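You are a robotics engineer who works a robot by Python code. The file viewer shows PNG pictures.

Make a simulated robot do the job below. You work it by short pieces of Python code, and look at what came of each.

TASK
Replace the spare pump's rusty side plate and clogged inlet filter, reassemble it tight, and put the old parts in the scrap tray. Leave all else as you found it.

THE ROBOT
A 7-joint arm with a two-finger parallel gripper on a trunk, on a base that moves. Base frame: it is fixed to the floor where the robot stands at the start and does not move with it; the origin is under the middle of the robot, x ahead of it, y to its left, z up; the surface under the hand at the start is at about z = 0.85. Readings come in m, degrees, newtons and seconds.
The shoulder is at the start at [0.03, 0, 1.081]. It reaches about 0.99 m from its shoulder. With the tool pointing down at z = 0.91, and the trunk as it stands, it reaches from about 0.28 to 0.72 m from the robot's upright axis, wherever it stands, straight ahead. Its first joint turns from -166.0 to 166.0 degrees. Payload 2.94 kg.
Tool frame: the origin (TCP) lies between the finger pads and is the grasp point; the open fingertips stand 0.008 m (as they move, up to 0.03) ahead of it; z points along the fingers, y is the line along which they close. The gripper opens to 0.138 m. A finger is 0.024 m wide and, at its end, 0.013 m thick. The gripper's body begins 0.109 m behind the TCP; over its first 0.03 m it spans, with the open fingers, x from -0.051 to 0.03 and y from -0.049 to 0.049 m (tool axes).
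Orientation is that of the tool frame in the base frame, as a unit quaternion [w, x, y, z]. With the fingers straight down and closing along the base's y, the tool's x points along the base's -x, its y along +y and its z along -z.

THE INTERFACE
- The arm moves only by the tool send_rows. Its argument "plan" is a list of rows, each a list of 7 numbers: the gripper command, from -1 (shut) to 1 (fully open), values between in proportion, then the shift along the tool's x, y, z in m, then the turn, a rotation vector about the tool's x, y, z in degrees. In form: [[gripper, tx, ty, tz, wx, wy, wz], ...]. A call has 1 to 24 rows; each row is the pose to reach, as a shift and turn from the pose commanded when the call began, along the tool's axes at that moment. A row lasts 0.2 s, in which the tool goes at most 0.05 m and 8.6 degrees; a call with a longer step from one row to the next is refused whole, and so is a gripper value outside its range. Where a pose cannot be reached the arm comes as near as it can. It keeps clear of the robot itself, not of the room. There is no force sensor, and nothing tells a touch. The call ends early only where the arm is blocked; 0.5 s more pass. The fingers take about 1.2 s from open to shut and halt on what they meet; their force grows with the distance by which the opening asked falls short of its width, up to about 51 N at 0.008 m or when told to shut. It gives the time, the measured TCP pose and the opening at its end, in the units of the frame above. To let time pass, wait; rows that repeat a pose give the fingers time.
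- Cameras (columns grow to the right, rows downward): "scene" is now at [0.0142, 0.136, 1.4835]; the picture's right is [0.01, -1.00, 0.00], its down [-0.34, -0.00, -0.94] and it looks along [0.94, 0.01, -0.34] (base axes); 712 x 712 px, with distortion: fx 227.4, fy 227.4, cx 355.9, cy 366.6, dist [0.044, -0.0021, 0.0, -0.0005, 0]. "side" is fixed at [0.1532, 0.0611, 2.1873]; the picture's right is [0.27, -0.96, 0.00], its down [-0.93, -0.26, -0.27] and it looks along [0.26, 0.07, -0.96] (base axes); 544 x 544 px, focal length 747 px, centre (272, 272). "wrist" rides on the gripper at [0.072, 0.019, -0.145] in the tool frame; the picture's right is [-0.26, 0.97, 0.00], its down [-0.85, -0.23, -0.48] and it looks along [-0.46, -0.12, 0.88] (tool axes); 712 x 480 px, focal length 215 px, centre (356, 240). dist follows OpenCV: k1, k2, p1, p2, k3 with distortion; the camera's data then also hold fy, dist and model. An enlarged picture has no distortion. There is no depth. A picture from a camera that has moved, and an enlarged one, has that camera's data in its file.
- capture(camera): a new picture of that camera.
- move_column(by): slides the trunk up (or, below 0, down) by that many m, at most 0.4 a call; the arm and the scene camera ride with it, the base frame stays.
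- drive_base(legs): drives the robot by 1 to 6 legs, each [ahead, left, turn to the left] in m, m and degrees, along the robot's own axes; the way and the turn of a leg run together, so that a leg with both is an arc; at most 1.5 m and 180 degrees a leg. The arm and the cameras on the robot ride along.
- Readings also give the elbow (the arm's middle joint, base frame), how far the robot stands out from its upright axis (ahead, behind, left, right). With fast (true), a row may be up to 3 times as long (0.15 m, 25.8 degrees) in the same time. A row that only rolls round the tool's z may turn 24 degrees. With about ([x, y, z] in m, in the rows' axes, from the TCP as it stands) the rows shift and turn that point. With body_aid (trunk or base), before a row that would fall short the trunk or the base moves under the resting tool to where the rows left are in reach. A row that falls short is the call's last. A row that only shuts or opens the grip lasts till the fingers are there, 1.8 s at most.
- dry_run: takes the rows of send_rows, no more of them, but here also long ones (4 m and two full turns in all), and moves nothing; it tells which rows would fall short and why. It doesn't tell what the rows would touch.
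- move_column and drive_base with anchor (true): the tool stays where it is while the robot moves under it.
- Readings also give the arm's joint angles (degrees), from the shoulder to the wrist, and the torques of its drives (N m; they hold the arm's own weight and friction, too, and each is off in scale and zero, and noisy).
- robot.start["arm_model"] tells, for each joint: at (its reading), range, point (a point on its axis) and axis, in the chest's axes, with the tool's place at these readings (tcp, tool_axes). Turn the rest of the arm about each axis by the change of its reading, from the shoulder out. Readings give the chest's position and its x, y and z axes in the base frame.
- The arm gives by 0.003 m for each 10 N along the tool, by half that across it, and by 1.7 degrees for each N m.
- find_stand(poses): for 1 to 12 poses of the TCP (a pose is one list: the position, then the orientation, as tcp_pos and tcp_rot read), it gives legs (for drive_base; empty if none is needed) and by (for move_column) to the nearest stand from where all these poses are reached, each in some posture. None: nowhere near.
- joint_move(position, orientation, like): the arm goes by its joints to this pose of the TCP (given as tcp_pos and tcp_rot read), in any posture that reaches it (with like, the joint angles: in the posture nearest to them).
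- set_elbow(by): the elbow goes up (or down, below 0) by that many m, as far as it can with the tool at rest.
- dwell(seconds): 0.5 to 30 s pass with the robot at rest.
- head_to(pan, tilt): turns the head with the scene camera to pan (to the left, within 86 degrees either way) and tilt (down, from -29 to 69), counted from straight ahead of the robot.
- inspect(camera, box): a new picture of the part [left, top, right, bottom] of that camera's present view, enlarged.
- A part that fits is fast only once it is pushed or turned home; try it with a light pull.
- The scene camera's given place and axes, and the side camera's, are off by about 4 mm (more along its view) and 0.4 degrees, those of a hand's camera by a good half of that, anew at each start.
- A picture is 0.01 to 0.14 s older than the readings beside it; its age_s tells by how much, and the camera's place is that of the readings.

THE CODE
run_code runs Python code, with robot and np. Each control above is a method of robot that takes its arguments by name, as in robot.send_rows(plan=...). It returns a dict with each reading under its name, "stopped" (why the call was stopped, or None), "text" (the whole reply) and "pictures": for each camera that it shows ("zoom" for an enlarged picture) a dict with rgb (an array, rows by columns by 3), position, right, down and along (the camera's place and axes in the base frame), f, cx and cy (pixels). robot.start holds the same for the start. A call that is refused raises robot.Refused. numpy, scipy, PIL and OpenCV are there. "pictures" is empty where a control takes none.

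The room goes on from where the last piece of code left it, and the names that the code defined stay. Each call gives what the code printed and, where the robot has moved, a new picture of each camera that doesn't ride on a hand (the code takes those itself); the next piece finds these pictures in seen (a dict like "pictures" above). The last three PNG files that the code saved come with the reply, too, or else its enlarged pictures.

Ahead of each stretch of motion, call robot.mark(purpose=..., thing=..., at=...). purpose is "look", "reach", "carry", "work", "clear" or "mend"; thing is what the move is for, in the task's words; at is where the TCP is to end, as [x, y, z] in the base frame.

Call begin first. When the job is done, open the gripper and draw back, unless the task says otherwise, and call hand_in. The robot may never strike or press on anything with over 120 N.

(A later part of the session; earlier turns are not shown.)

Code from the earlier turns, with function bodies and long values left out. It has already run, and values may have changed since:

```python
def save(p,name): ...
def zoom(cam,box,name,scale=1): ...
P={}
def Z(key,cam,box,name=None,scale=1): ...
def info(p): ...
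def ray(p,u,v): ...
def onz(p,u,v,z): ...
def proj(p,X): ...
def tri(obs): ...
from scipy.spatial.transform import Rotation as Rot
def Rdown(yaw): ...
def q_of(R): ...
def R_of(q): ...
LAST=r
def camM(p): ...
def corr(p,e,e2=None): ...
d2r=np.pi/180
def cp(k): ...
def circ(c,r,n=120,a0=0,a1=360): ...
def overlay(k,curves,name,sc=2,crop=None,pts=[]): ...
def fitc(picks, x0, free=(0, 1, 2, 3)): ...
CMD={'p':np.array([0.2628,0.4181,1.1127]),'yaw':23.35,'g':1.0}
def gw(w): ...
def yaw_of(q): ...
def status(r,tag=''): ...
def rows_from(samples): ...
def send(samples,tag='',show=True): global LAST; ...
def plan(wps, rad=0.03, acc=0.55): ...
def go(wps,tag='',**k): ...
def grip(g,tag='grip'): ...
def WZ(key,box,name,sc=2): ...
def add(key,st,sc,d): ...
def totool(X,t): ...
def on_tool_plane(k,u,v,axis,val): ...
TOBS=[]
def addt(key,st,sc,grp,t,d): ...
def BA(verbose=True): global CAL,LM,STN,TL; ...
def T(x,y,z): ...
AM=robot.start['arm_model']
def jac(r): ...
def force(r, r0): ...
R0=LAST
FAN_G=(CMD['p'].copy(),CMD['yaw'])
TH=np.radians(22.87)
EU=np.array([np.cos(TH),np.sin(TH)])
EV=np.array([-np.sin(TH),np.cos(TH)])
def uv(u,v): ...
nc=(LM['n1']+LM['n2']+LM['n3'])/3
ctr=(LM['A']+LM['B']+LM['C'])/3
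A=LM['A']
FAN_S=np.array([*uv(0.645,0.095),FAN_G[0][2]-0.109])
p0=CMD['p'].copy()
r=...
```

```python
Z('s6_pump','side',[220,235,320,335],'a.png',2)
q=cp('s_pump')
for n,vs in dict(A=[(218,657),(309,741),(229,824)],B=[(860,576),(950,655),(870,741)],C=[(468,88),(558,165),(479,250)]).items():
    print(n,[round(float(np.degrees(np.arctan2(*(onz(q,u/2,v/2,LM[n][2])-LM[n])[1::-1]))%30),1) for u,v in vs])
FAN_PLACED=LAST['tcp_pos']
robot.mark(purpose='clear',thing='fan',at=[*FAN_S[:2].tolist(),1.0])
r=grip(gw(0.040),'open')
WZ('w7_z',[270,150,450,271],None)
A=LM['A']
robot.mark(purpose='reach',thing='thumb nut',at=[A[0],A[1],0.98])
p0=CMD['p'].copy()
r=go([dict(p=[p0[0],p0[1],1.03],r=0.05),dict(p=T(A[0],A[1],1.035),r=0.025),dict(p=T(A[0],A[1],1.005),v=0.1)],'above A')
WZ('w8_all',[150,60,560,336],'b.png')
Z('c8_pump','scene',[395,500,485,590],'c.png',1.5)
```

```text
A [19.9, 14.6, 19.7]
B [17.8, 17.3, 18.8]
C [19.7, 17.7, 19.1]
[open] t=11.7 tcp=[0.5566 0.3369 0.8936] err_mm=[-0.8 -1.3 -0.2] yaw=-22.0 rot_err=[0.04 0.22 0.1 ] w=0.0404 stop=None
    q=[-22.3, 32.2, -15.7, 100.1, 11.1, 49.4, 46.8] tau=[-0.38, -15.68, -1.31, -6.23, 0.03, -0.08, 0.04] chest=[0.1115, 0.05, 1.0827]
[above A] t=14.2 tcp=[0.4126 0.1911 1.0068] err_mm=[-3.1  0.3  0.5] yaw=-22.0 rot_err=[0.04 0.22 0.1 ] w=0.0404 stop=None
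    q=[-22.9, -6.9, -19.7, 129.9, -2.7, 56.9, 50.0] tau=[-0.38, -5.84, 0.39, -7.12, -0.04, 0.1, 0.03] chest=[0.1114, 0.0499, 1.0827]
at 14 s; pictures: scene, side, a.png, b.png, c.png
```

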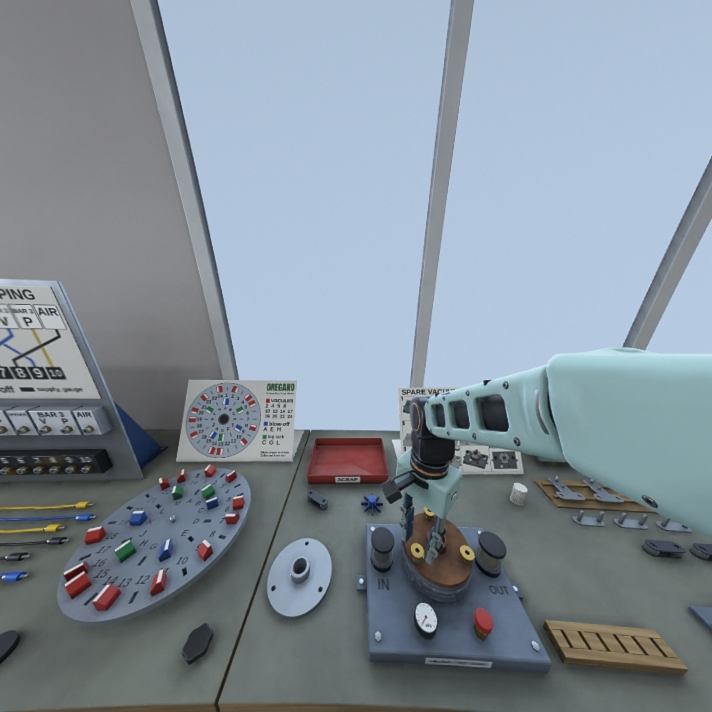

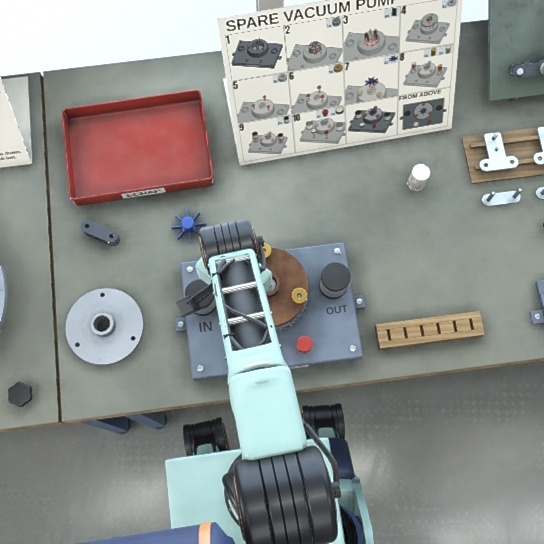

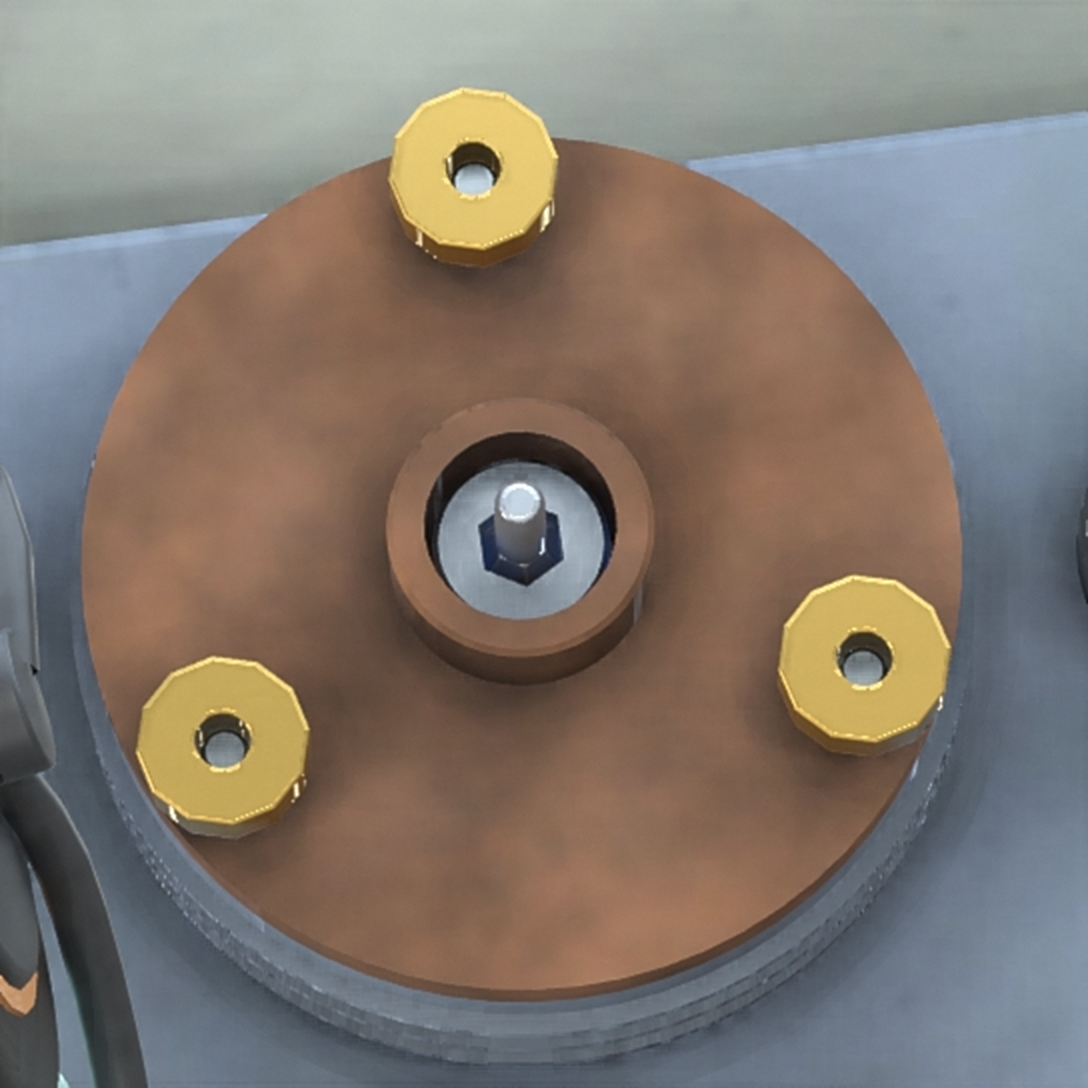

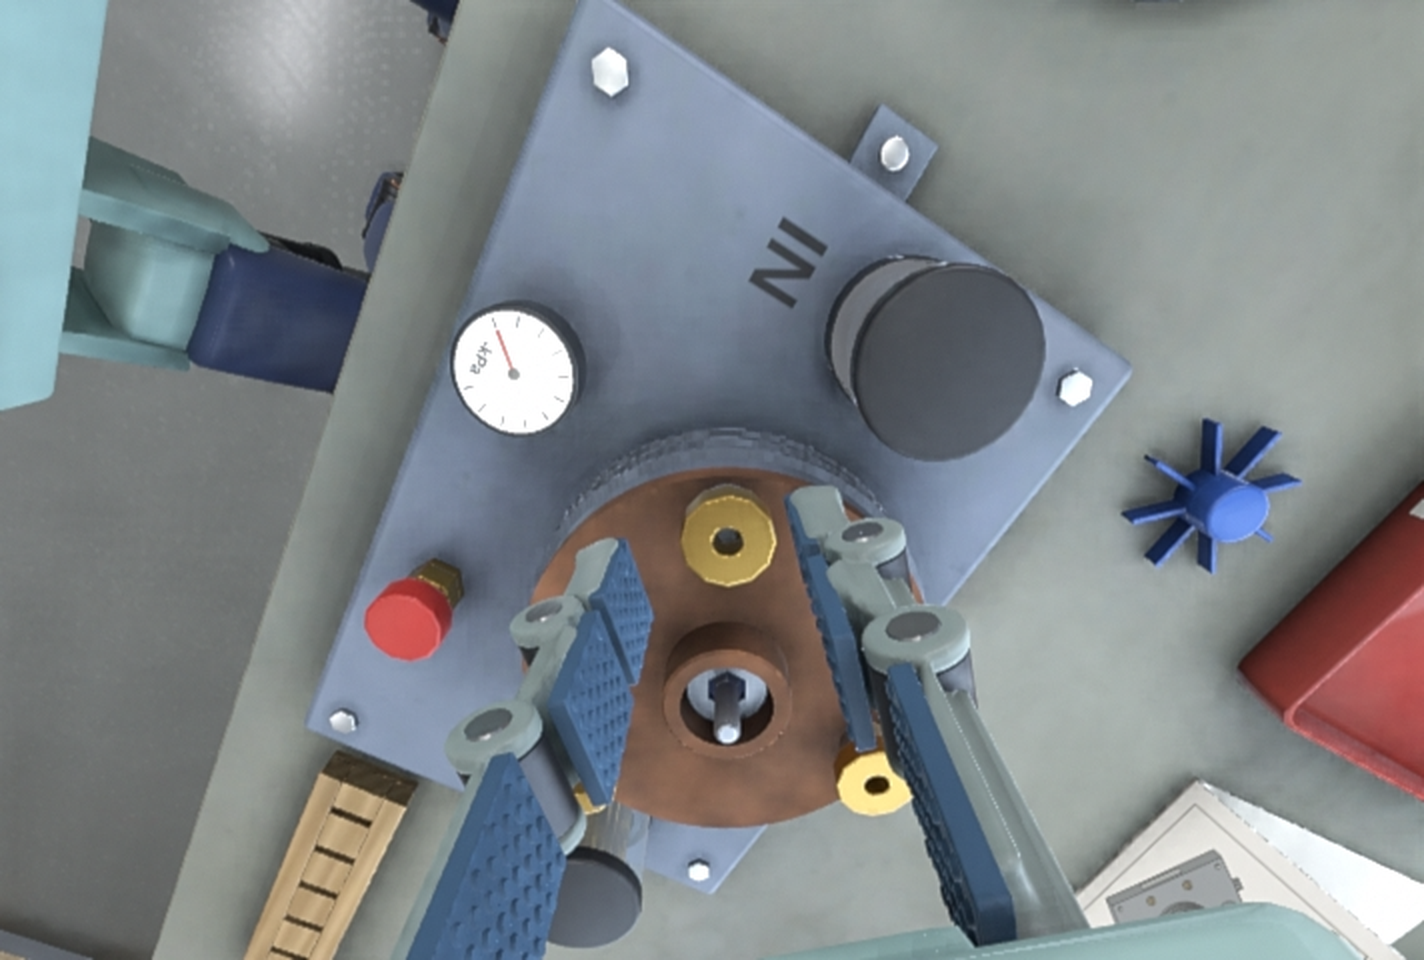

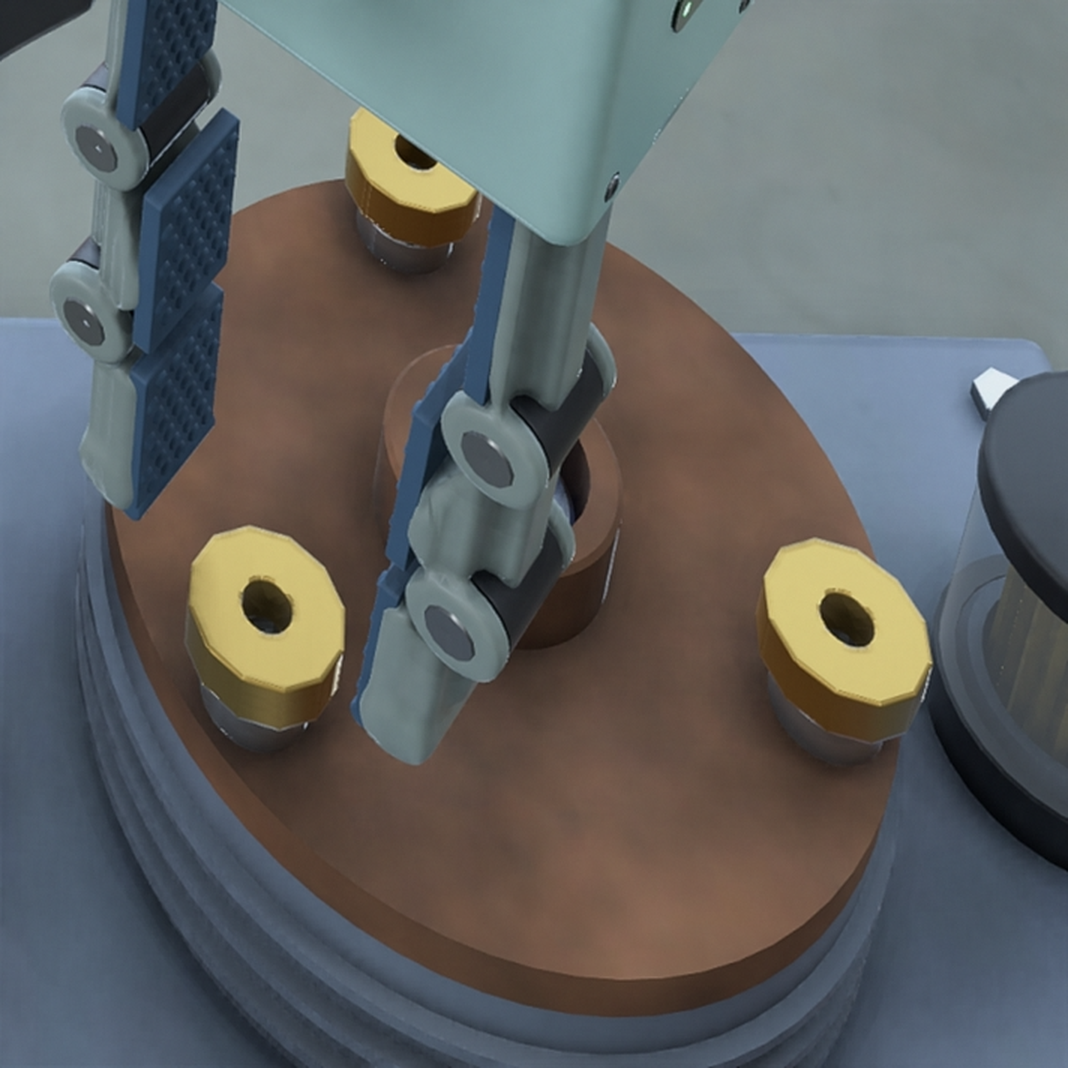

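```python
def mount(k):
    t=P[k]['tcp']; return totool(P[k]['position'],t), R_of(t[1]).inv()*Rot.from_matrix(camM(P[k]))
for k in ['w2_z','w3_z','w4_z','w6_z','w7_z','w8_all']: m=mount(k); print(k,m[0].round(4),m[1].as_rotvec(degrees=True).round(2),P[k]['age_s'])
add('w8_all','w8',2,dict(G=(514,374),A=(728,541),bBL=(1075,387),bFR=(343,720),bBR=(699,871),bFL=(610,71),C=(877,785),tL=(895,153),S=(728,732.5)))
add('c8_pump','c8',1.5,dict(A=(267,605),B=(847,617)))
add('s6_pump','s',2,dict(S=(519,498)))
add('w6_all','w6',2,dict(bBL=(402,467),tL=(96,130)))
BA()
```

```text
w2_z [ 0.0698  0.0208 -0.1459] [-19.96 -26.11 102.74] 0.032
w3_z [ 0.0704  0.0188 -0.1462] [-19.92 -26.   102.64] 0.035
w4_z [ 0.0704  0.0189 -0.1461] [-19.92 -26.09 102.62] 0.037
w6_z [ 0.0708  0.0206 -0.1483] [-19.85 -26.04 102.74] 0.032
w7_z [ 0.0714  0.0201 -0.1472] [-19.82 -26.13 102.71] 0.017
w8_all [ 0.07   0.019 -0.145] [-19.79 -26.14 102.78] 0.04
  tool w2_z 1 1 [-0.4  0.7]
  tool w2_z 1 -1 [-0.3 -1. ]
  tool w2_z -1 -1 [-0.5 -1.3]
  tool c2_pump 1 1 [0.6 0.1]
  tool c2_pump 1 -1 [-0.4  0.2]
  tool c2_pump -1 1 [-0.4 -1.9]
cost 24.632197042526172 154 {'o43': array([0.0118, 0.0222, 0.0258])}
s [-0.3  0.3 -0.1] [-0.17 -0.03  0.15]
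c [1.8 3.8 1.2] [-0.12  0.05 -0.28]
w [-1.2 -1.1 -6.5] [-0.05 -0.17 -0.02]
w1 [ 0.2  0.1 -0. ] [-0.04 -0.   -0.07]
w2 [-0.2 -0.1 -0.1] [ 0.05 -0.04  0.01]
w6 [ 0.1 -0.3  0.1] [0.02 0.02 0.02]
w8 [-0.1  0.5 -0.2] [-0.07 -0.02  0.02]
A [0.4151 0.1901 0.9633] [0.6 0.3 2.9]
B [0.4541 0.0981 0.9634] [0.7 0.4 2.9]
C [0.5144 0.1777 0.9634] [0.7 0.4 2.9]
F [0.4615 0.1555 0.9867] [0.6 0.3 2.9]
G [0.3456 0.1605 0.919 ] [0.6 0.4 2.9]
S [0.4619 0.1556 0.9734] [0.7 0.4 3.1]
bBL [0.467  0.3036 0.8881] [0.7 0.4 2.9]
bBR [0.5718 0.0559 0.8882] [0.9 0.6 2.9]
bFL [0.3007 0.2335 0.8882] [0.6 0.4 2.9]
bFR [ 0.4053 -0.0141  0.8881] [0.8 0.6 2.9]
n1 [0.3843 0.448  0.8629] [0.9 0.5 3. ]
n2 [0.3229 0.3688 0.8629] [0.8 0.4 3. ]
n3 [0.2851 0.4614 0.8629] [0.8 0.6 3. ]
nH [0.3305 0.4261 0.8825] [0.9 0.5 3.1]
tL [0.3703 0.2943 0.8635] [0.7 0.4 2.9]
at 14 s; pictures: none, as the robot has not moved
```

```python
r=robot.dwell(seconds=0.5); LAST=r; status(r,'rest')
p=WZ('w9_z',[270,150,450,271],None); print(info(p)); print(info(P['w8_all'])); print(mount('w9_z')[0].round(4))
def fk(r):
    q=np.radians(np.array(r['joint angles'])-np.array(AM['at'])); Rm=np.eye(3); tt=np.zeros(3)
    for i in range(7):
        a=Rm@np.array(AM['axis'][i]); p=Rm@np.array(AM['point'][i])+tt
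        Ri=Rot.from_rotvec(a/np.linalg.norm(a)*q[i]).as_matrix(); Rm=Ri@Rm; tt=Ri@(tt-p)+p
    return np.array(r['chest position'])+np.array(r['chest axes']).T@(Rm@np.array(AM['tcp'])+tt)
print(fk(r))
for k in ['w_pump','w1_np','w2_z','w3_z','w4_z','w6_z','w7_z','w8_all','w9_z']: print(k,P[k]['position'],np.round(P[k]['along'],4),np.round(P[k]['right'],4))
```

```text
[rest] t=14.7 tcp=[0.4128 0.1913 1.007 ] err_mm=[-2.9  0.5  0.7] yaw=-22.0 rot_err=[0.04 0.22 0.1 ] w=0.0404 stop=None
    q=[-22.9, -6.9, -19.6, 129.8, -2.7, 56.9, 50.1] tau=[-0.28, -5.7, 0.09, -6.82, 0.05, -0.02, 0.0] chest=[0.1115, 0.05, 1.0827]
{'position': [0.3555, 0.235, 1.1522], 'right': [0.6038, 0.7971, -0.004], 'down': [0.7033, -0.5304, 0.4734], 'along': [0.3752, -0.2888, -0.8809], 'f': 851.6, 'cx': 340.2, 'cy': 356.7, 'age_s': 0.017, 'tcp': ([0.4128, 0.1913, 1.007], [-0.002, 0.19, 0.982, 0.0], 0.0404)}
{'position': [0.3553, 0.2347, 1.1521], 'right': [0.6039, 0.7971, -0.0039], 'down': [0.7034, -0.5306, 0.4732], 'along': [0.3751, -0.2885, -0.881], 'f': 373.9, 'cx': 357.7, 'cy': 312.9, 'age_s': 0.04, 'tcp': ([0.4126, 0.1911, 1.0068], [-0.002, 0.19, 0.982, 0.0], 0.0404)}
[ 0.07    0.0191 -0.1449]
[0.41396192 0.19107674 1.00851139]
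w_pump [0.2131 0.2986 1.2572] [ 0.4599 -0.1259 -0.879 ] [ 2.627e-01  9.649e-01 -7.000e-04]
w1_np [0.1886 0.4068 1.2577] [ 0.4713  0.0676 -0.8794] [-0.1386  0.9904  0.0018]
w2_z [0.4079 0.2009 1.1897] [ 0.3747 -0.2895 -0.8808] [ 0.6047  0.7965 -0.0046]
w3_z [0.4041 0.2002 1.1483] [ 0.3756 -0.29   -0.8803] [ 0.6031  0.7977 -0.0054]
w4_z [0.404  0.2003 1.1485] [ 0.3763 -0.2893 -0.8802] [ 0.603   0.7977 -0.0044]
w6_z [0.4979 0.3819 1.041 ] [ 0.3753 -0.2885 -0.8808] [ 0.603   0.7977 -0.0043]
w7_z [0.4984 0.3821 1.0411] [ 0.3756 -0.2882 -0.8808] [ 0.603   0.7977 -0.0038]
w8_all [0.3553 0.2347 1.1521] [ 0.3751 -0.2885 -0.881 ] [ 0.6039  0.7971 -0.0039]
w9_z [0.3555 0.235  1.1522] [ 0.3752 -0.2888 -0.8809] [ 0.6038  0.7971 -0.004 ]
at 15 s; pictures: scene, side, 066_zoom.png
```

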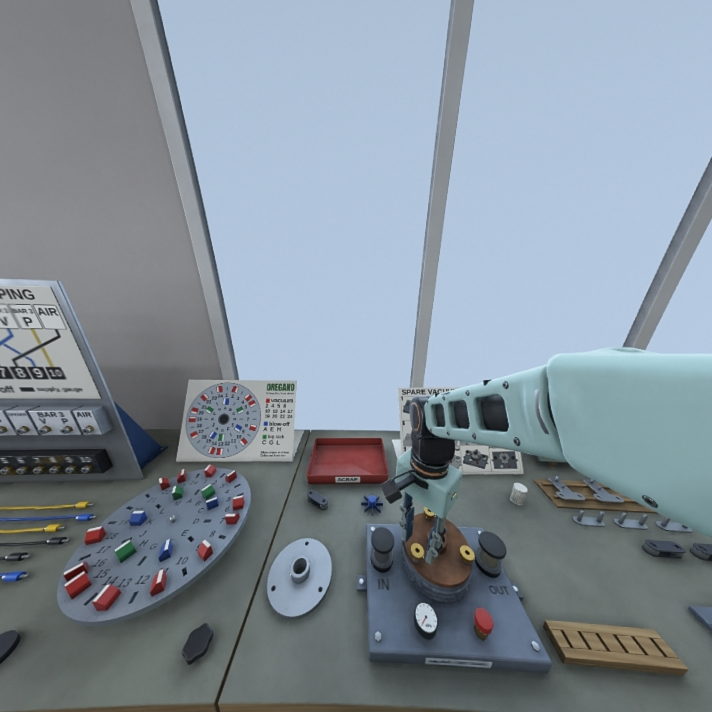

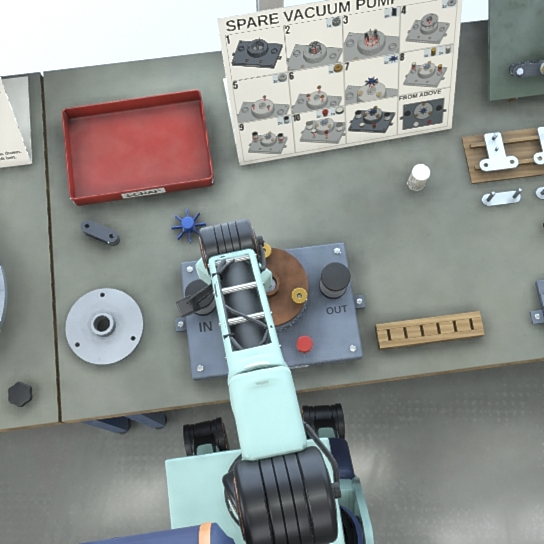

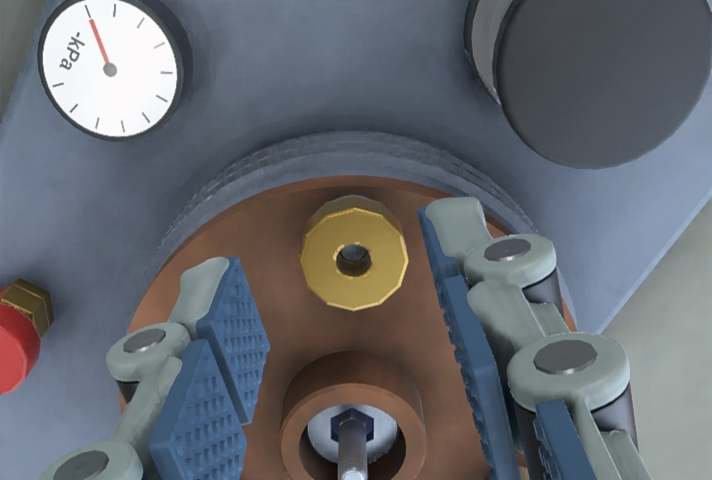

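```python
MT=np.array([0.072,0.019,-0.145])
MR=Rot.from_rotvec(np.mean([mount(k)[1].as_rotvec() for k in ['w2_z','w3_z','w6_z','w8_all']]+[(Rdown(0.1).inv()*Rot.from_matrix(camM(P['w_pump']))).as_rotvec(),(Rdown(23.35).inv()*Rot.from_matrix(camM(P['w1_np']))).as_rotvec()],0))
print(MR.as_matrix().T.round(4))
def tool_from(p):
    R=Rot.from_matrix(camM(p))*MR.inv(); return (np.array(p['position'])-R.apply(MT), q_of(R))
t=tool_from(P['w2_z']); TOBS=[(*o[:7],t) for o in TOBS]
SIGST=np.array([.0015]*3+[.2*d2r]*3); BA()
print({k:((v[:3]*1e3).round(1).tolist(),(v[3:]/d2r).round(2).tolist()) for k,v in STN.items()})
SIGST=np.array([.0004]*3+[.08*d2r]*3); BA()
for k in ['w_pump','w1_np','w2_z','w3_z','w4_z','w6_z','w7_z','w8_all','w9_z']:
    t=tool_from(P[k]); print(k,t[0].round(4),(R_of(t[1])*Rdown(yaw_of(t[1])).inv()).as_rotvec(degrees=True).round(2),round(yaw_of(t[1]),2),P[k]['tcp'][0])
```

```text
[[-2.628e-01  9.649e-01  3.000e-04]
 [-8.484e-01 -2.309e-01 -4.764e-01]
 [-4.596e-01 -1.255e-01  8.792e-01]]
  tool w2_z 1 1 [0.1 0.8]
  tool w2_z 1 -1 [ 0.  -0.5]
  tool w2_z -1 -1 [-0.  -0.6]
  tool c2_pump 1 1 [0.7 0.6]
  tool c2_pump 1 -1 [-0.2  0.6]
  tool c2_pump -1 1 [-0.3 -1.6]
cost 18.115593167281922 154 {'o43': array([0.0119, 0.0223, 0.0291])}
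s [ 0.3 -0.8 -1.2] [-0.12 -0.06  0.18]
c [1.7 3.5 2.5] [-0.1   0.03 -0.21]
w [ 1.  -0.6 -4.5] [-0.03 -0.14  0.02]
w1 [ 0.1  0.4 -0.1] [-0.11 -0.09 -0.11]
w2 [-0.1  0.  -0.5] [ 0.08 -0.06  0.03]
w6 [ 0.3 -1.1  0.7] [0.   0.06 0.03]
w8 [-0.   0.6 -0.7] [-0.04 -0.04  0.03]
A [0.4176 0.1912 0.9612] [1.3 0.4 3.1]
B [0.4566 0.0989 0.9613] [1.4 0.5 3.1]
C [0.5172 0.1788 0.9613] [1.4 0.4 3.2]
F [0.4641 0.1565 0.9847] [1.3 0.4 3.1]
G [0.3478 0.1615 0.9168] [1.3 0.5 3.2]
S [0.4643 0.1566 0.9718] [1.4 0.5 3.3]
bBL [0.4697 0.3052 0.8859] [1.3 0.6 3.3]
bBR [0.5746 0.0566 0.8859] [1.7 0.8 3.3]
bFL [0.3028 0.2348 0.8859] [1.3 0.6 3.3]
bFR [ 0.4076 -0.0135  0.8859] [1.5 0.9 3.3]
n1 [0.3869 0.4502 0.8603] [1.4 1.  3.4]
n2 [0.3252 0.3706 0.8603] [1.3 0.8 3.4]
n3 [0.2873 0.4636 0.8603] [1.4 1.1 3.4]
nH [0.3329 0.4282 0.88  ] [1.4 1.  3.4]
tL [0.3728 0.2959 0.8608] [1.3 0.6 3.3]
{'c0': ([-0.2, 0.2, 0.6], [-0.0, -0.0, -0.06]), 'c1': ([0.4, 0.3, -0.1], [0.0, -0.02, -0.01]), 'c2': ([-0.1, -0.2, -0.5], [-0.0, 0.02, 0.01]), 'c8': ([0.1, 0.2, 0.0], [-0.02, 0.01, 0.01]), 'w0': ([-0.1, 0.4, -0.2], [0.0, 0.03, 0.01]), 'w1': ([0.1, 0.4, -0.1], [-0.11, -0.09, -0.11]), 'w2': ([-0.1, 0.0, -0.5], [0.08, -0.06, 0.03]), 'w6': ([0.3, -1.1, 0.7], [0.0, 0.06, 0.03]), 'w8': ([-0.0, 0.6, -0.7], [-0.04, -0.04, 0.03]), 's': ([0.0, 0.0, 0.0], [0.0, 0.0, 0.0])}
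  tool w2_z 1 1 [0.3 1. ]
  tool w2_z 1 -1 [ 0.4 -0.6]
  tool w2_z -1 -1 [ 0.4 -0.7]
  tool c2_pump 1 1 [0.4 0.4]
  tool c2_pump 1 -1 [-0.   0.8]
  tool c2_pump -1 1 [-0.4 -1.9]
cost 24.828632348602877 154 {'o43': array([0.0119, 0.0224, 0.0295])}
s [-0.6 -0.7 -1.8] [-0.13 -0.03  0.16]
c [1.  3.9 2. ] [-0.09  0.06 -0.28]
w [ 1.1 -0.9 -5. ] [-0.08 -0.19  0.  ]
w1 [-0.1  0.2  0.1] [-0.07 -0.04 -0.09]
w2 [-0.3 -0.2 -0.2] [ 0.06 -0.05  0.01]
w6 [ 0.4 -0.4  0.2] [0.03 0.06 0.04]
w8 [-0.2  0.3 -0.2] [-0.04 -0.03  0.01]
A [0.4172 0.1912 0.9614] [0.6 0.3 2.9]
B [0.4562 0.0988 0.9615] [0.7 0.4 2.9]
C [0.5168 0.1787 0.9614] [0.7 0.4 2.9]
F [0.4637 0.1565 0.9848] [0.7 0.3 2.9]
G [0.3474 0.1615 0.9168] [0.6 0.4 2.9]
S [0.464  0.1566 0.9715] [0.7 0.4 3. ]
bBL [0.4692 0.3051 0.886 ] [0.7 0.4 2.9]
bBR [0.5743 0.0564 0.886 ] [0.9 0.6 2.9]
bFL [0.3024 0.2348 0.886 ] [0.6 0.4 2.9]
bFR [ 0.4072 -0.0137  0.8859] [0.8 0.6 2.9]
n1 [0.3864 0.4501 0.8604] [0.9 0.5 3. ]
n2 [0.3248 0.3706 0.8604] [0.8 0.4 2.9]
n3 [0.2869 0.4635 0.8604] [0.8 0.6 3. ]
nH [0.3325 0.4281 0.88  ] [0.9 0.5 3. ]
tL [0.3722 0.2958 0.8613] [0.7 0.4 2.9]
w_pump [0.2852 0.2795 1.1122] [-0.03 -0.02  0.  ] 0.0 None
w1_np [0.2622 0.418  1.1127] [ 0.12  0.04 -0.  ] 23.21 None
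w2_z [0.4668 0.1561 1.0445] [-0.08  0.3  -0.  ] -21.97 [0.4639, 0.1553, 1.0435]
w3_z [0.4631 0.1554 1.0031] [-0.16  0.28 -0.  ] -21.85 [0.4616, 0.1559, 1.002]
w4_z [0.4632 0.1556 1.0033] [-0.12  0.23 -0.  ] -21.85 [0.4616, 0.1562, 1.0022]
w6_z [0.5569 0.3373 0.8957] [-0.06  0.3  -0.  ] -21.85 [0.5553, 0.3362, 0.8925]
w7_z [0.5575 0.3376 0.8958] [-0.04  0.28 -0.  ] -21.85 [0.5566, 0.3369, 0.8936]
w8_all [0.4143 0.1901 1.0068] [-0.04  0.29 -0.  ] -21.91 [0.4126, 0.1911, 1.0068]
w9_z [0.4145 0.1904 1.0069] [-0.05  0.28 -0.  ] -21.91 [0.4128, 0.1913, 1.007]
at 15 s; pictures: none, as the robot has not moved
```

```python
def cw(k): return corr(P[k],CAL['w'])
def offs(k,u,v,z,sc=2):
    X=onz(cw(k),u/sc,v/sc,z); t=tool_from(P[k]); d=X-t[0]
    print('   target',X.round(4),'tool',t[0].round(4),'world off mm',(d*1e3).round(1),'tool frame',(totool(X,t)*1e3).round(1)); return d
def where(k):
    t=tool_from(P[k]); print('   cam tcp',t[0].round(4),'-cmd mm',((t[0]-CMD['p'])*1e3).round(1),'tilt',(R_of(t[1])*Rdown(CMD['yaw']).inv()).as_rotvec(degrees=True).round(2)); return t[0]
d=offs('w9_z',352.5,259,0.9614,1); where('w9_z')
tg=np.array([0.4172+0.0003,0.1912+0.0005,0.9812])
r=go([dict(p=[tg[0],tg[1],0.995],v=0.08),dict(p=tg,v=0.06)],'at A',rad=0.005); R0=r
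WZ('w10_z',[290,170,420,258],'a.png'); where('w10_z')
Z('c10','scene',[395,520,455,580],'b.png',1.3)
```

```text
target [0.4166 0.192  0.9614] tool [0.4145 0.1904 1.0069] world off mm [  2.1   1.6 -45.5] tool frame [-1.6  2.4 45.5]
   cam tcp [0.4145 0.1904 1.0069] -cmd mm [-1.2 -0.4  0.6] tilt [-0.05  0.28  0.09]
[at A] t=15.6 tcp=[0.4162 0.1918 0.9814] err_mm=[-1.3  0.1  0.2] yaw=-22.0 rot_err=[-0.07  0.25  0.1 ] w=0.0404 stop=None
    q=[-22.6, -3.7, -20.0, 131.8, -1.6, 51.9, 48.8] tau=[0.12, -5.71, -0.07, -6.41, 0.13, -0.07, -0.02] chest=[0.1115, 0.05, 1.0827]
   cam tcp [0.4173 0.1909 0.982 ] -cmd mm [-0.2 -0.8  0.8] tilt [-0.19  0.27  0.09]
at 16 s; pictures: scene, side, a.png, b.png
```

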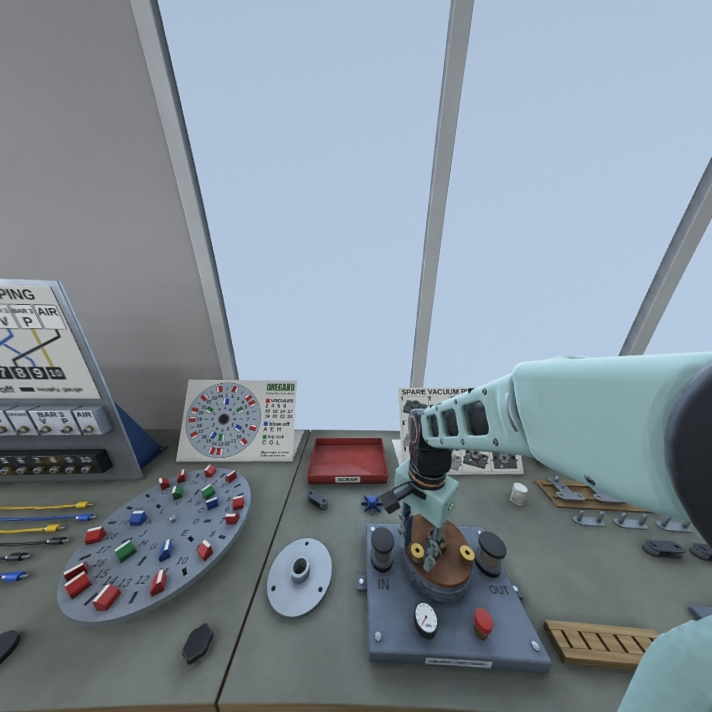

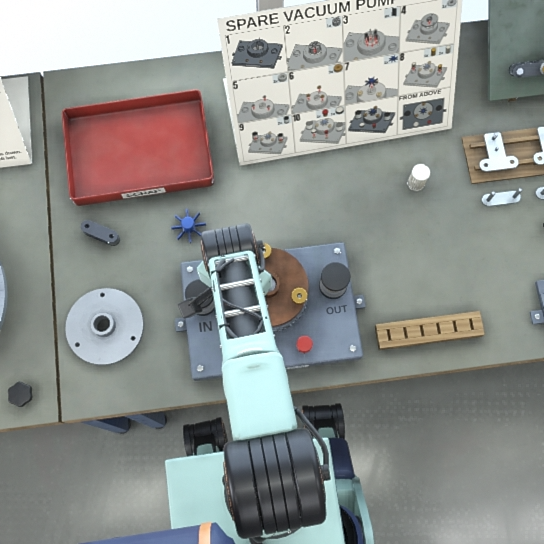

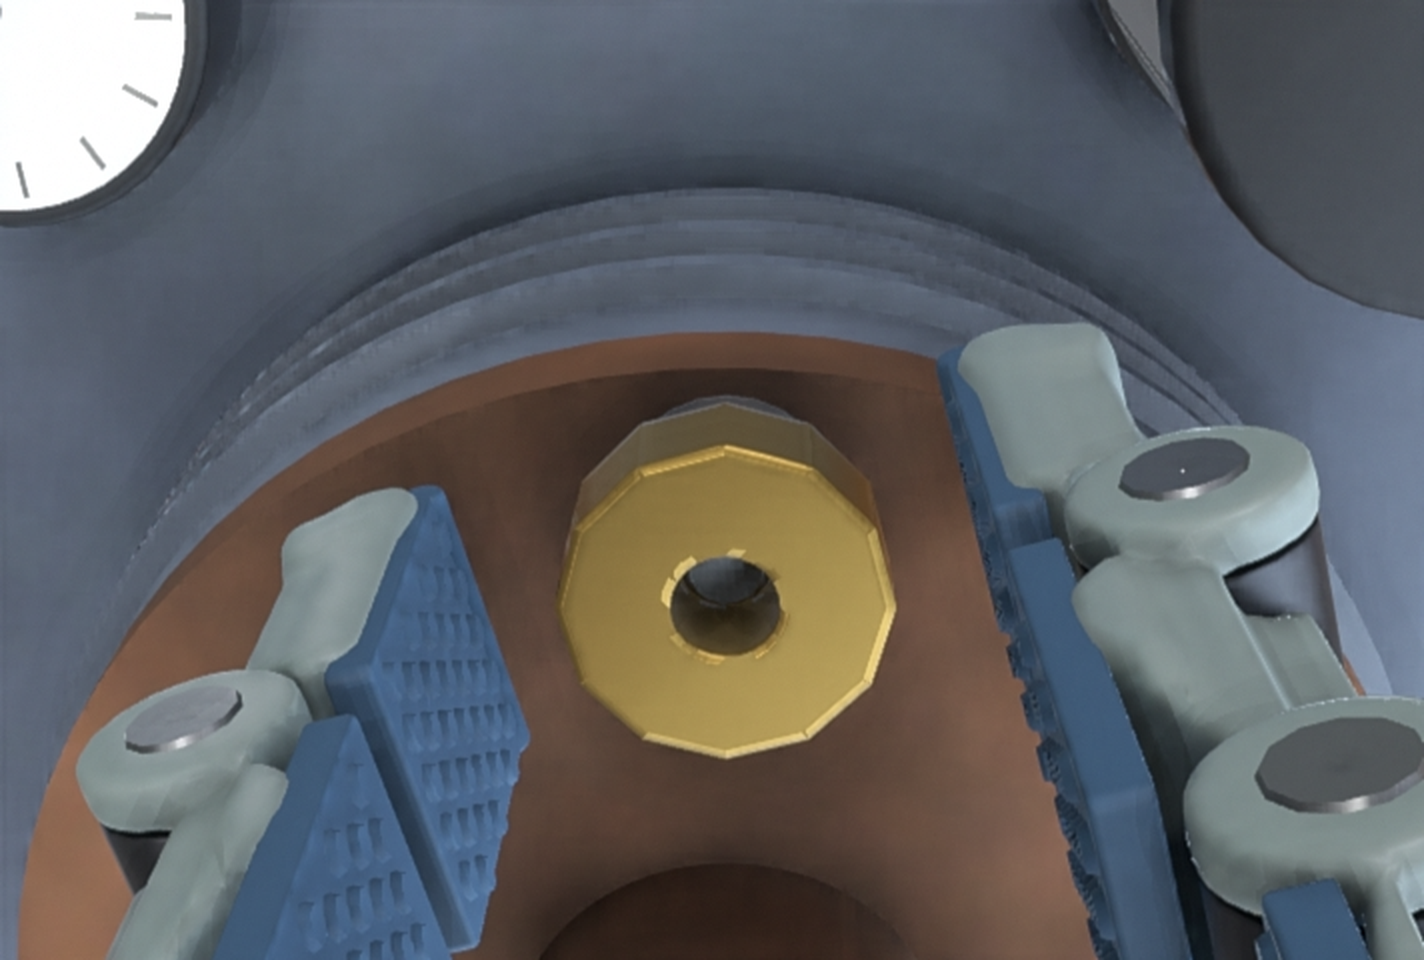

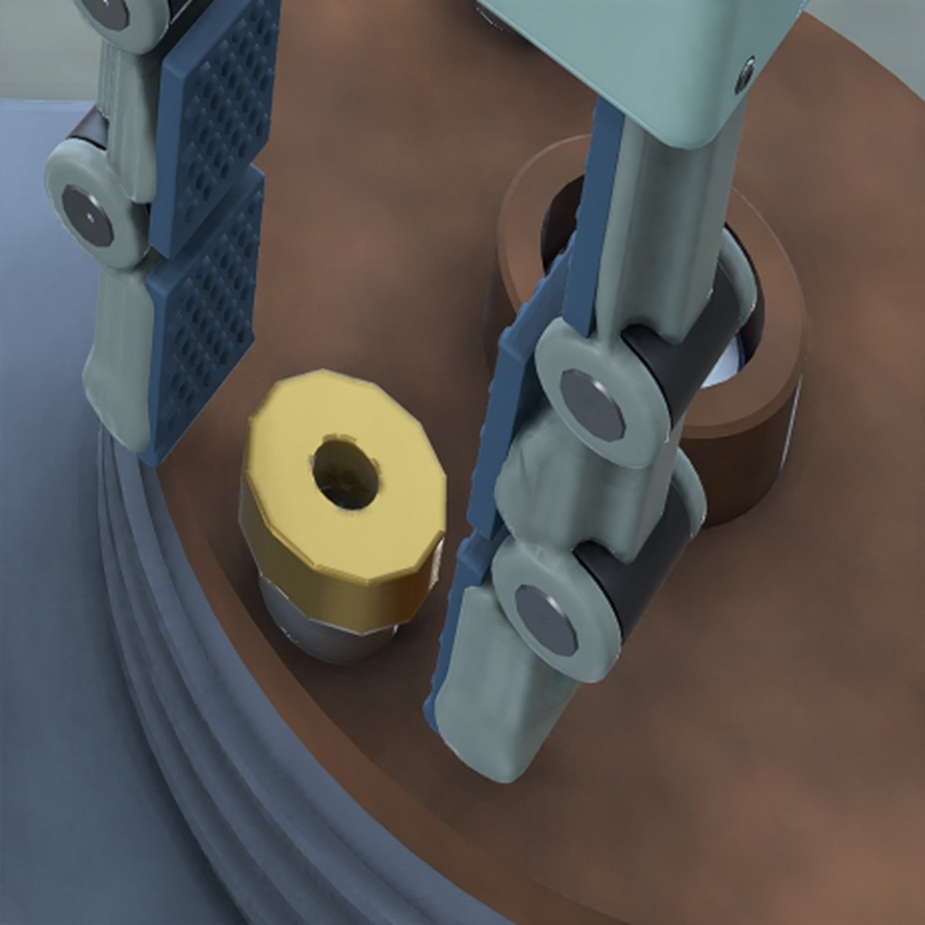

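```python
d=offs('w10_z',726,606,0.9614)
NUT_G={'A':(CMD['p'].copy(),CMD['yaw'])}
robot.mark(purpose='work',thing='thumb nut',at=[0.4172,0.1912,0.986])
r=grip(-1); force(r,R0)
WZ('w11_z',[290,170,420,258],'a.png'); where('w11_z')
p0=CMD['p'].copy()
r=send([(p0+[0,0,0.002],CMD['yaw'],-1),(p0+[0,0,0.004],CMD['yaw'],-1),(p0+[0,0,0.005],CMD['yaw'],-1)],'pull'); force(r,R0)
WZ('w12_z',[290,170,420,258],'b.png'); where('w12_z')
Z('c12','scene',[395,520,455,580],'c.png',1.3)
```

```text
target [0.4175 0.1907 0.9614] tool [0.4173 0.1909 0.982 ] world off mm [  0.2  -0.2 -20.6] tool frame [-0.3 -0.  20.6]
[grip] t=16.6 tcp=[0.4162 0.1917 0.9813] err_mm=[-1.3  0.   0.1] yaw=-22.0 rot_err=[-0.07  0.25  0.1 ] w=0.0268 stop=None
    q=[-22.6, -3.7, -20.0, 131.8, -1.6, 51.9, 48.8] tau=[-0.5, -6.11, 0.3, -6.94, 0.13, -0.11, 0.05] chest=[0.1115, 0.05, 1.0827]
    F [-0.3  1.1  1.6] M [-0.26 -0.12 -0.06]
   cam tcp [0.4174 0.1908 0.9818] -cmd mm [-0.1 -0.9  0.6] tilt [-0.23  0.29  0.08]
[pull] t=17.5 tcp=[0.4162 0.1917 0.9813] err_mm=[-1.3  0.  -4.9] yaw=-22.0 rot_err=[-0.07  0.25  0.1 ] w=0.0263 stop=None
    q=[-22.6, -3.9, -20.0, 131.9, -1.7, 52.0, 48.9] tau=[0.23, -11.6, 0.21, -11.68, 0.15, 0.26, -0.08] chest=[0.1127, 0.0493, 1.082]
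    F [-1.4 -0.6 20.2] M [ 0.09 -0.07  0.06]
   cam tcp [0.4173 0.1907 0.9818] -cmd mm [-0.2 -1.  -4.4] tilt [-0.25  0.34  0.06]
at 18 s; pictures: scene, side, a.png, b.png, c.png
```

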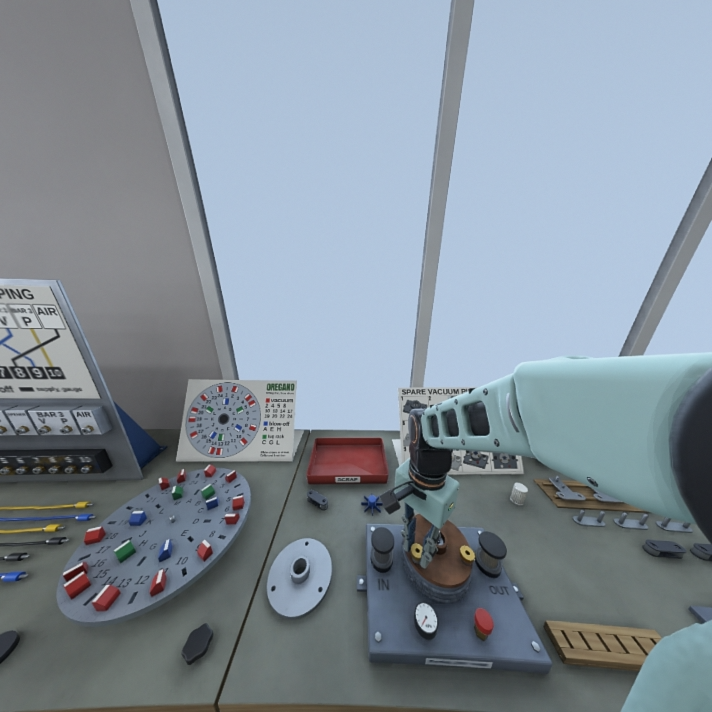

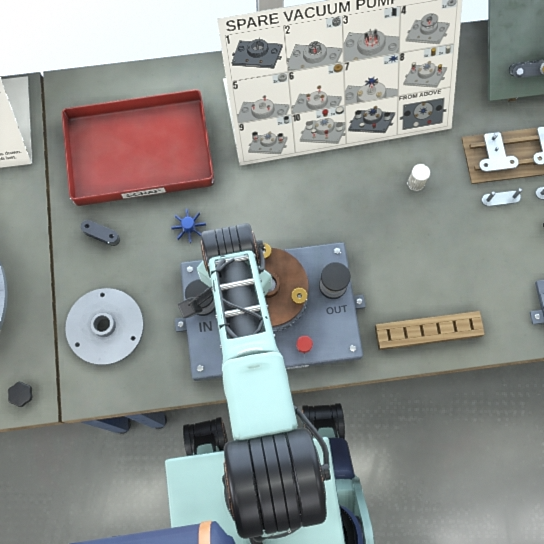

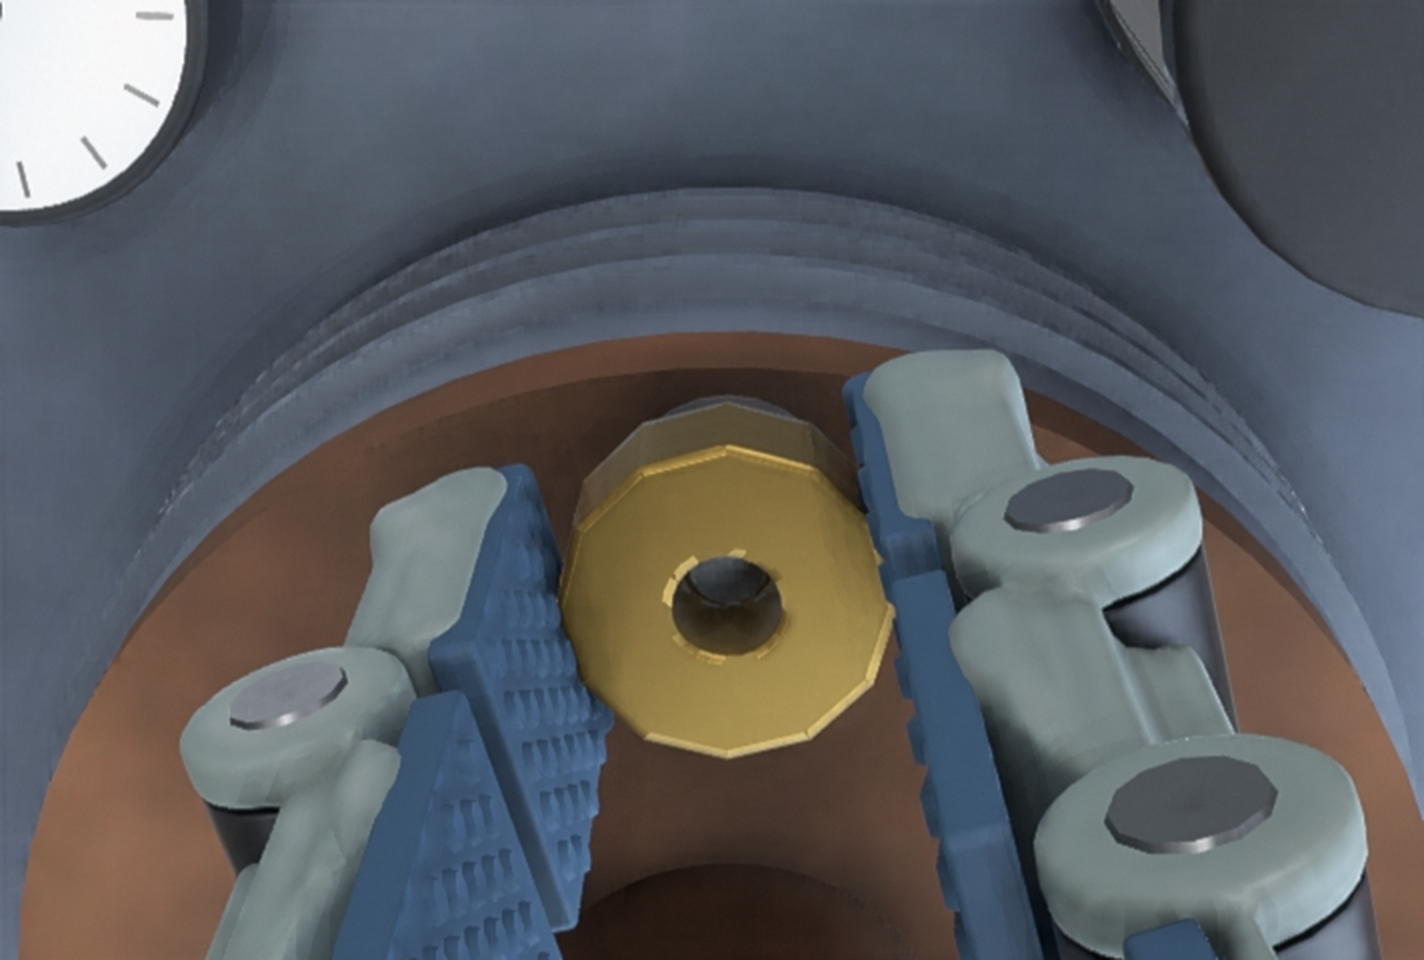

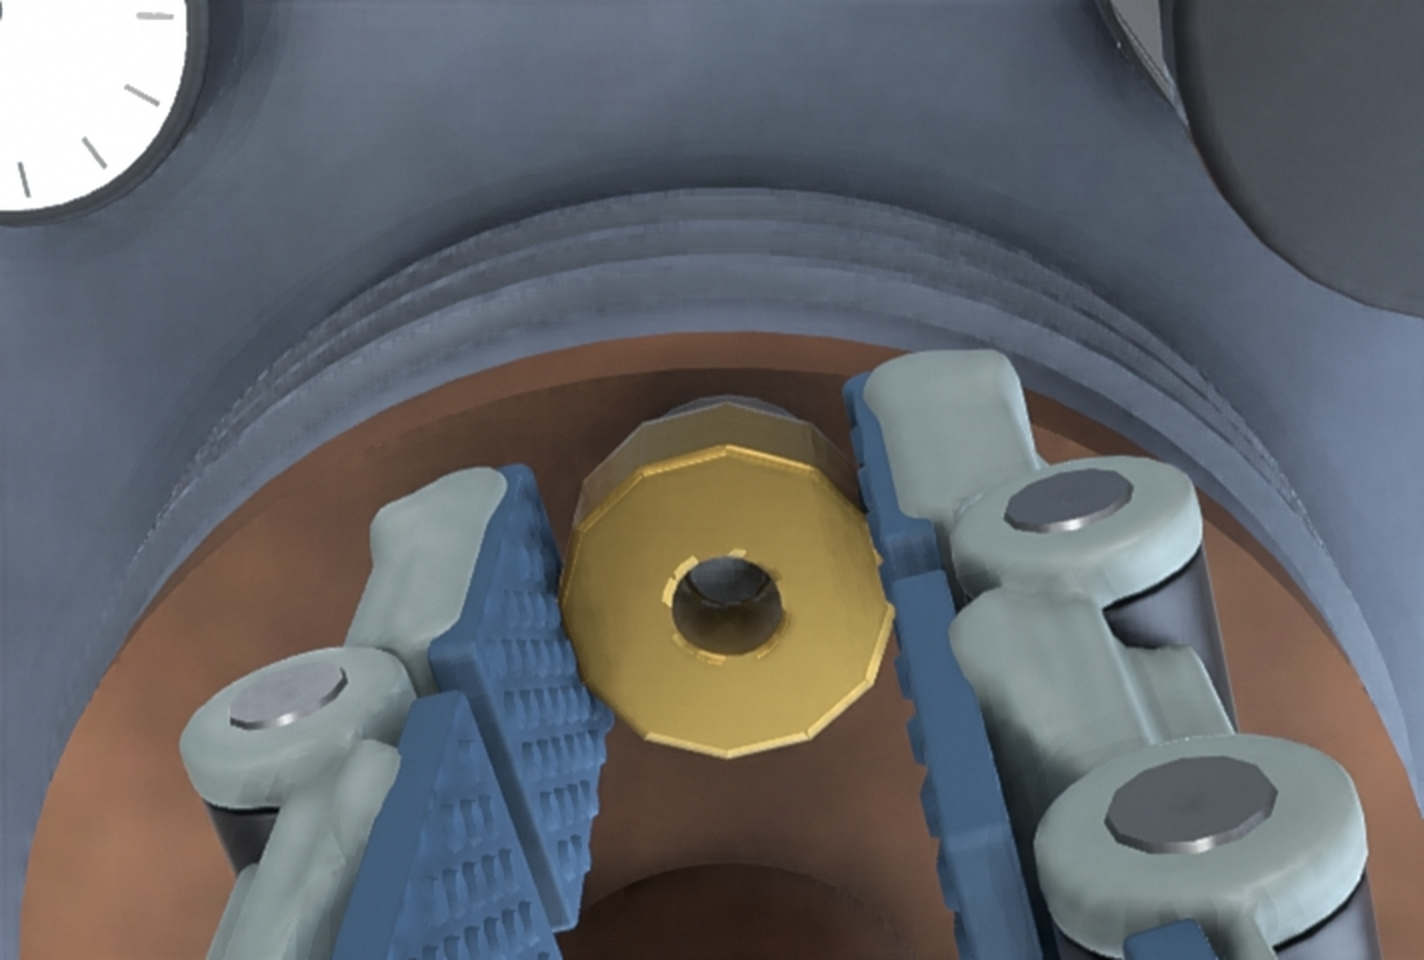

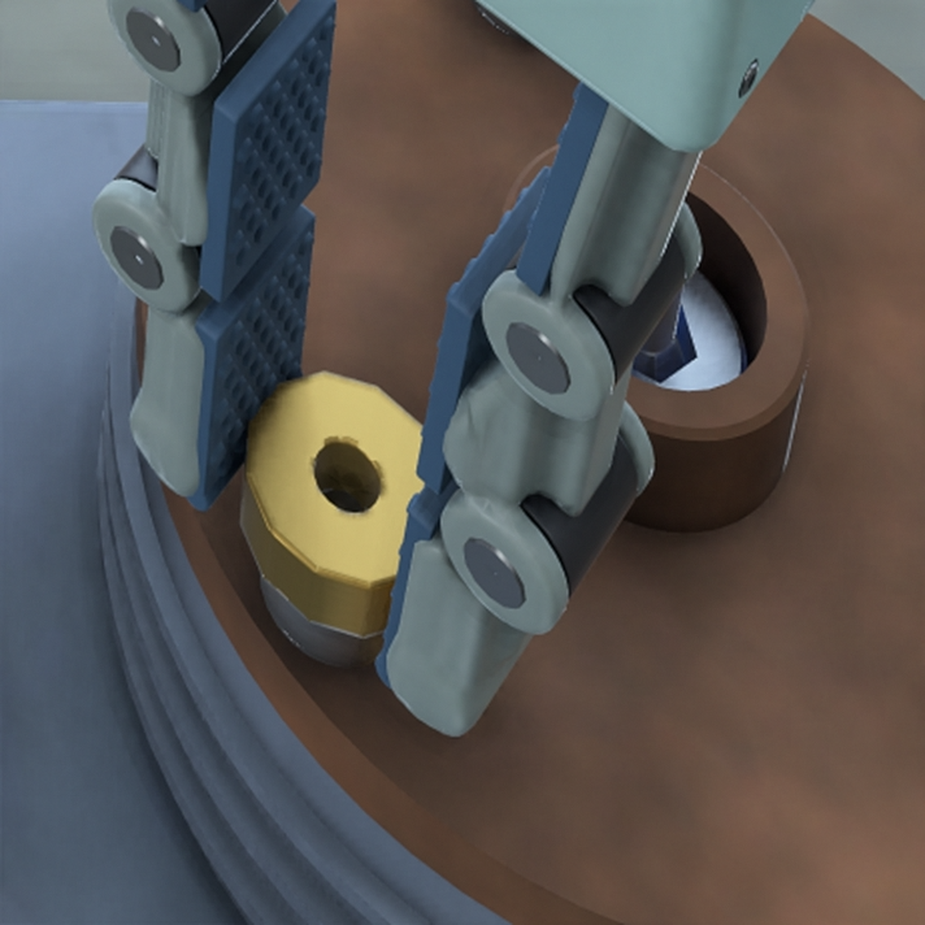

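```python
robot.mark(purpose='work',thing='thumb nut',at=[0.4172,0.1912,0.984])
pA=NUT_G['A'][0]; y0=CMD['yaw']
r=send([(pA+[0,0,0.0015],y0+5,-1),(pA+[0,0,0.0015],y0+13,-1),(pA+[0,0,0.0015],y0+28,-1),(pA+[0,0,0.0015],y0+45,-1)],'turn'); force(r,R0)
WZ('w13_z',[290,170,420,258],'b.png'); where('w13_z')
Z('c13','scene',[395,520,455,580],'c.png',1.3)
```

```text
[turn] t=19.0 tcp=[0.4176 0.1912 0.9813] err_mm=[ 0.1 -0.5 -1.4] yaw=23.0 rot_err=[-0.25  0.07 -0.16] w=0.0263 stop=None
    q=[-24.0, -3.9, -21.3, 132.0, -2.0, 51.8, 4.3] tau=[-0.28, -8.4, 0.01, -10.27, -0.02, -1.1, -0.07] chest=[0.1119, 0.0477, 1.081]
    F [3.1 1.5 7.7] M [-0.05 -0.13  0.06]
   cam tcp [0.4164 0.1913 0.981 ] -cmd mm [-1.1 -0.4 -1.7] tilt [-0.18  0.08 -0.15]
at 19 s; pictures: scene, side, b.png, c.png
```

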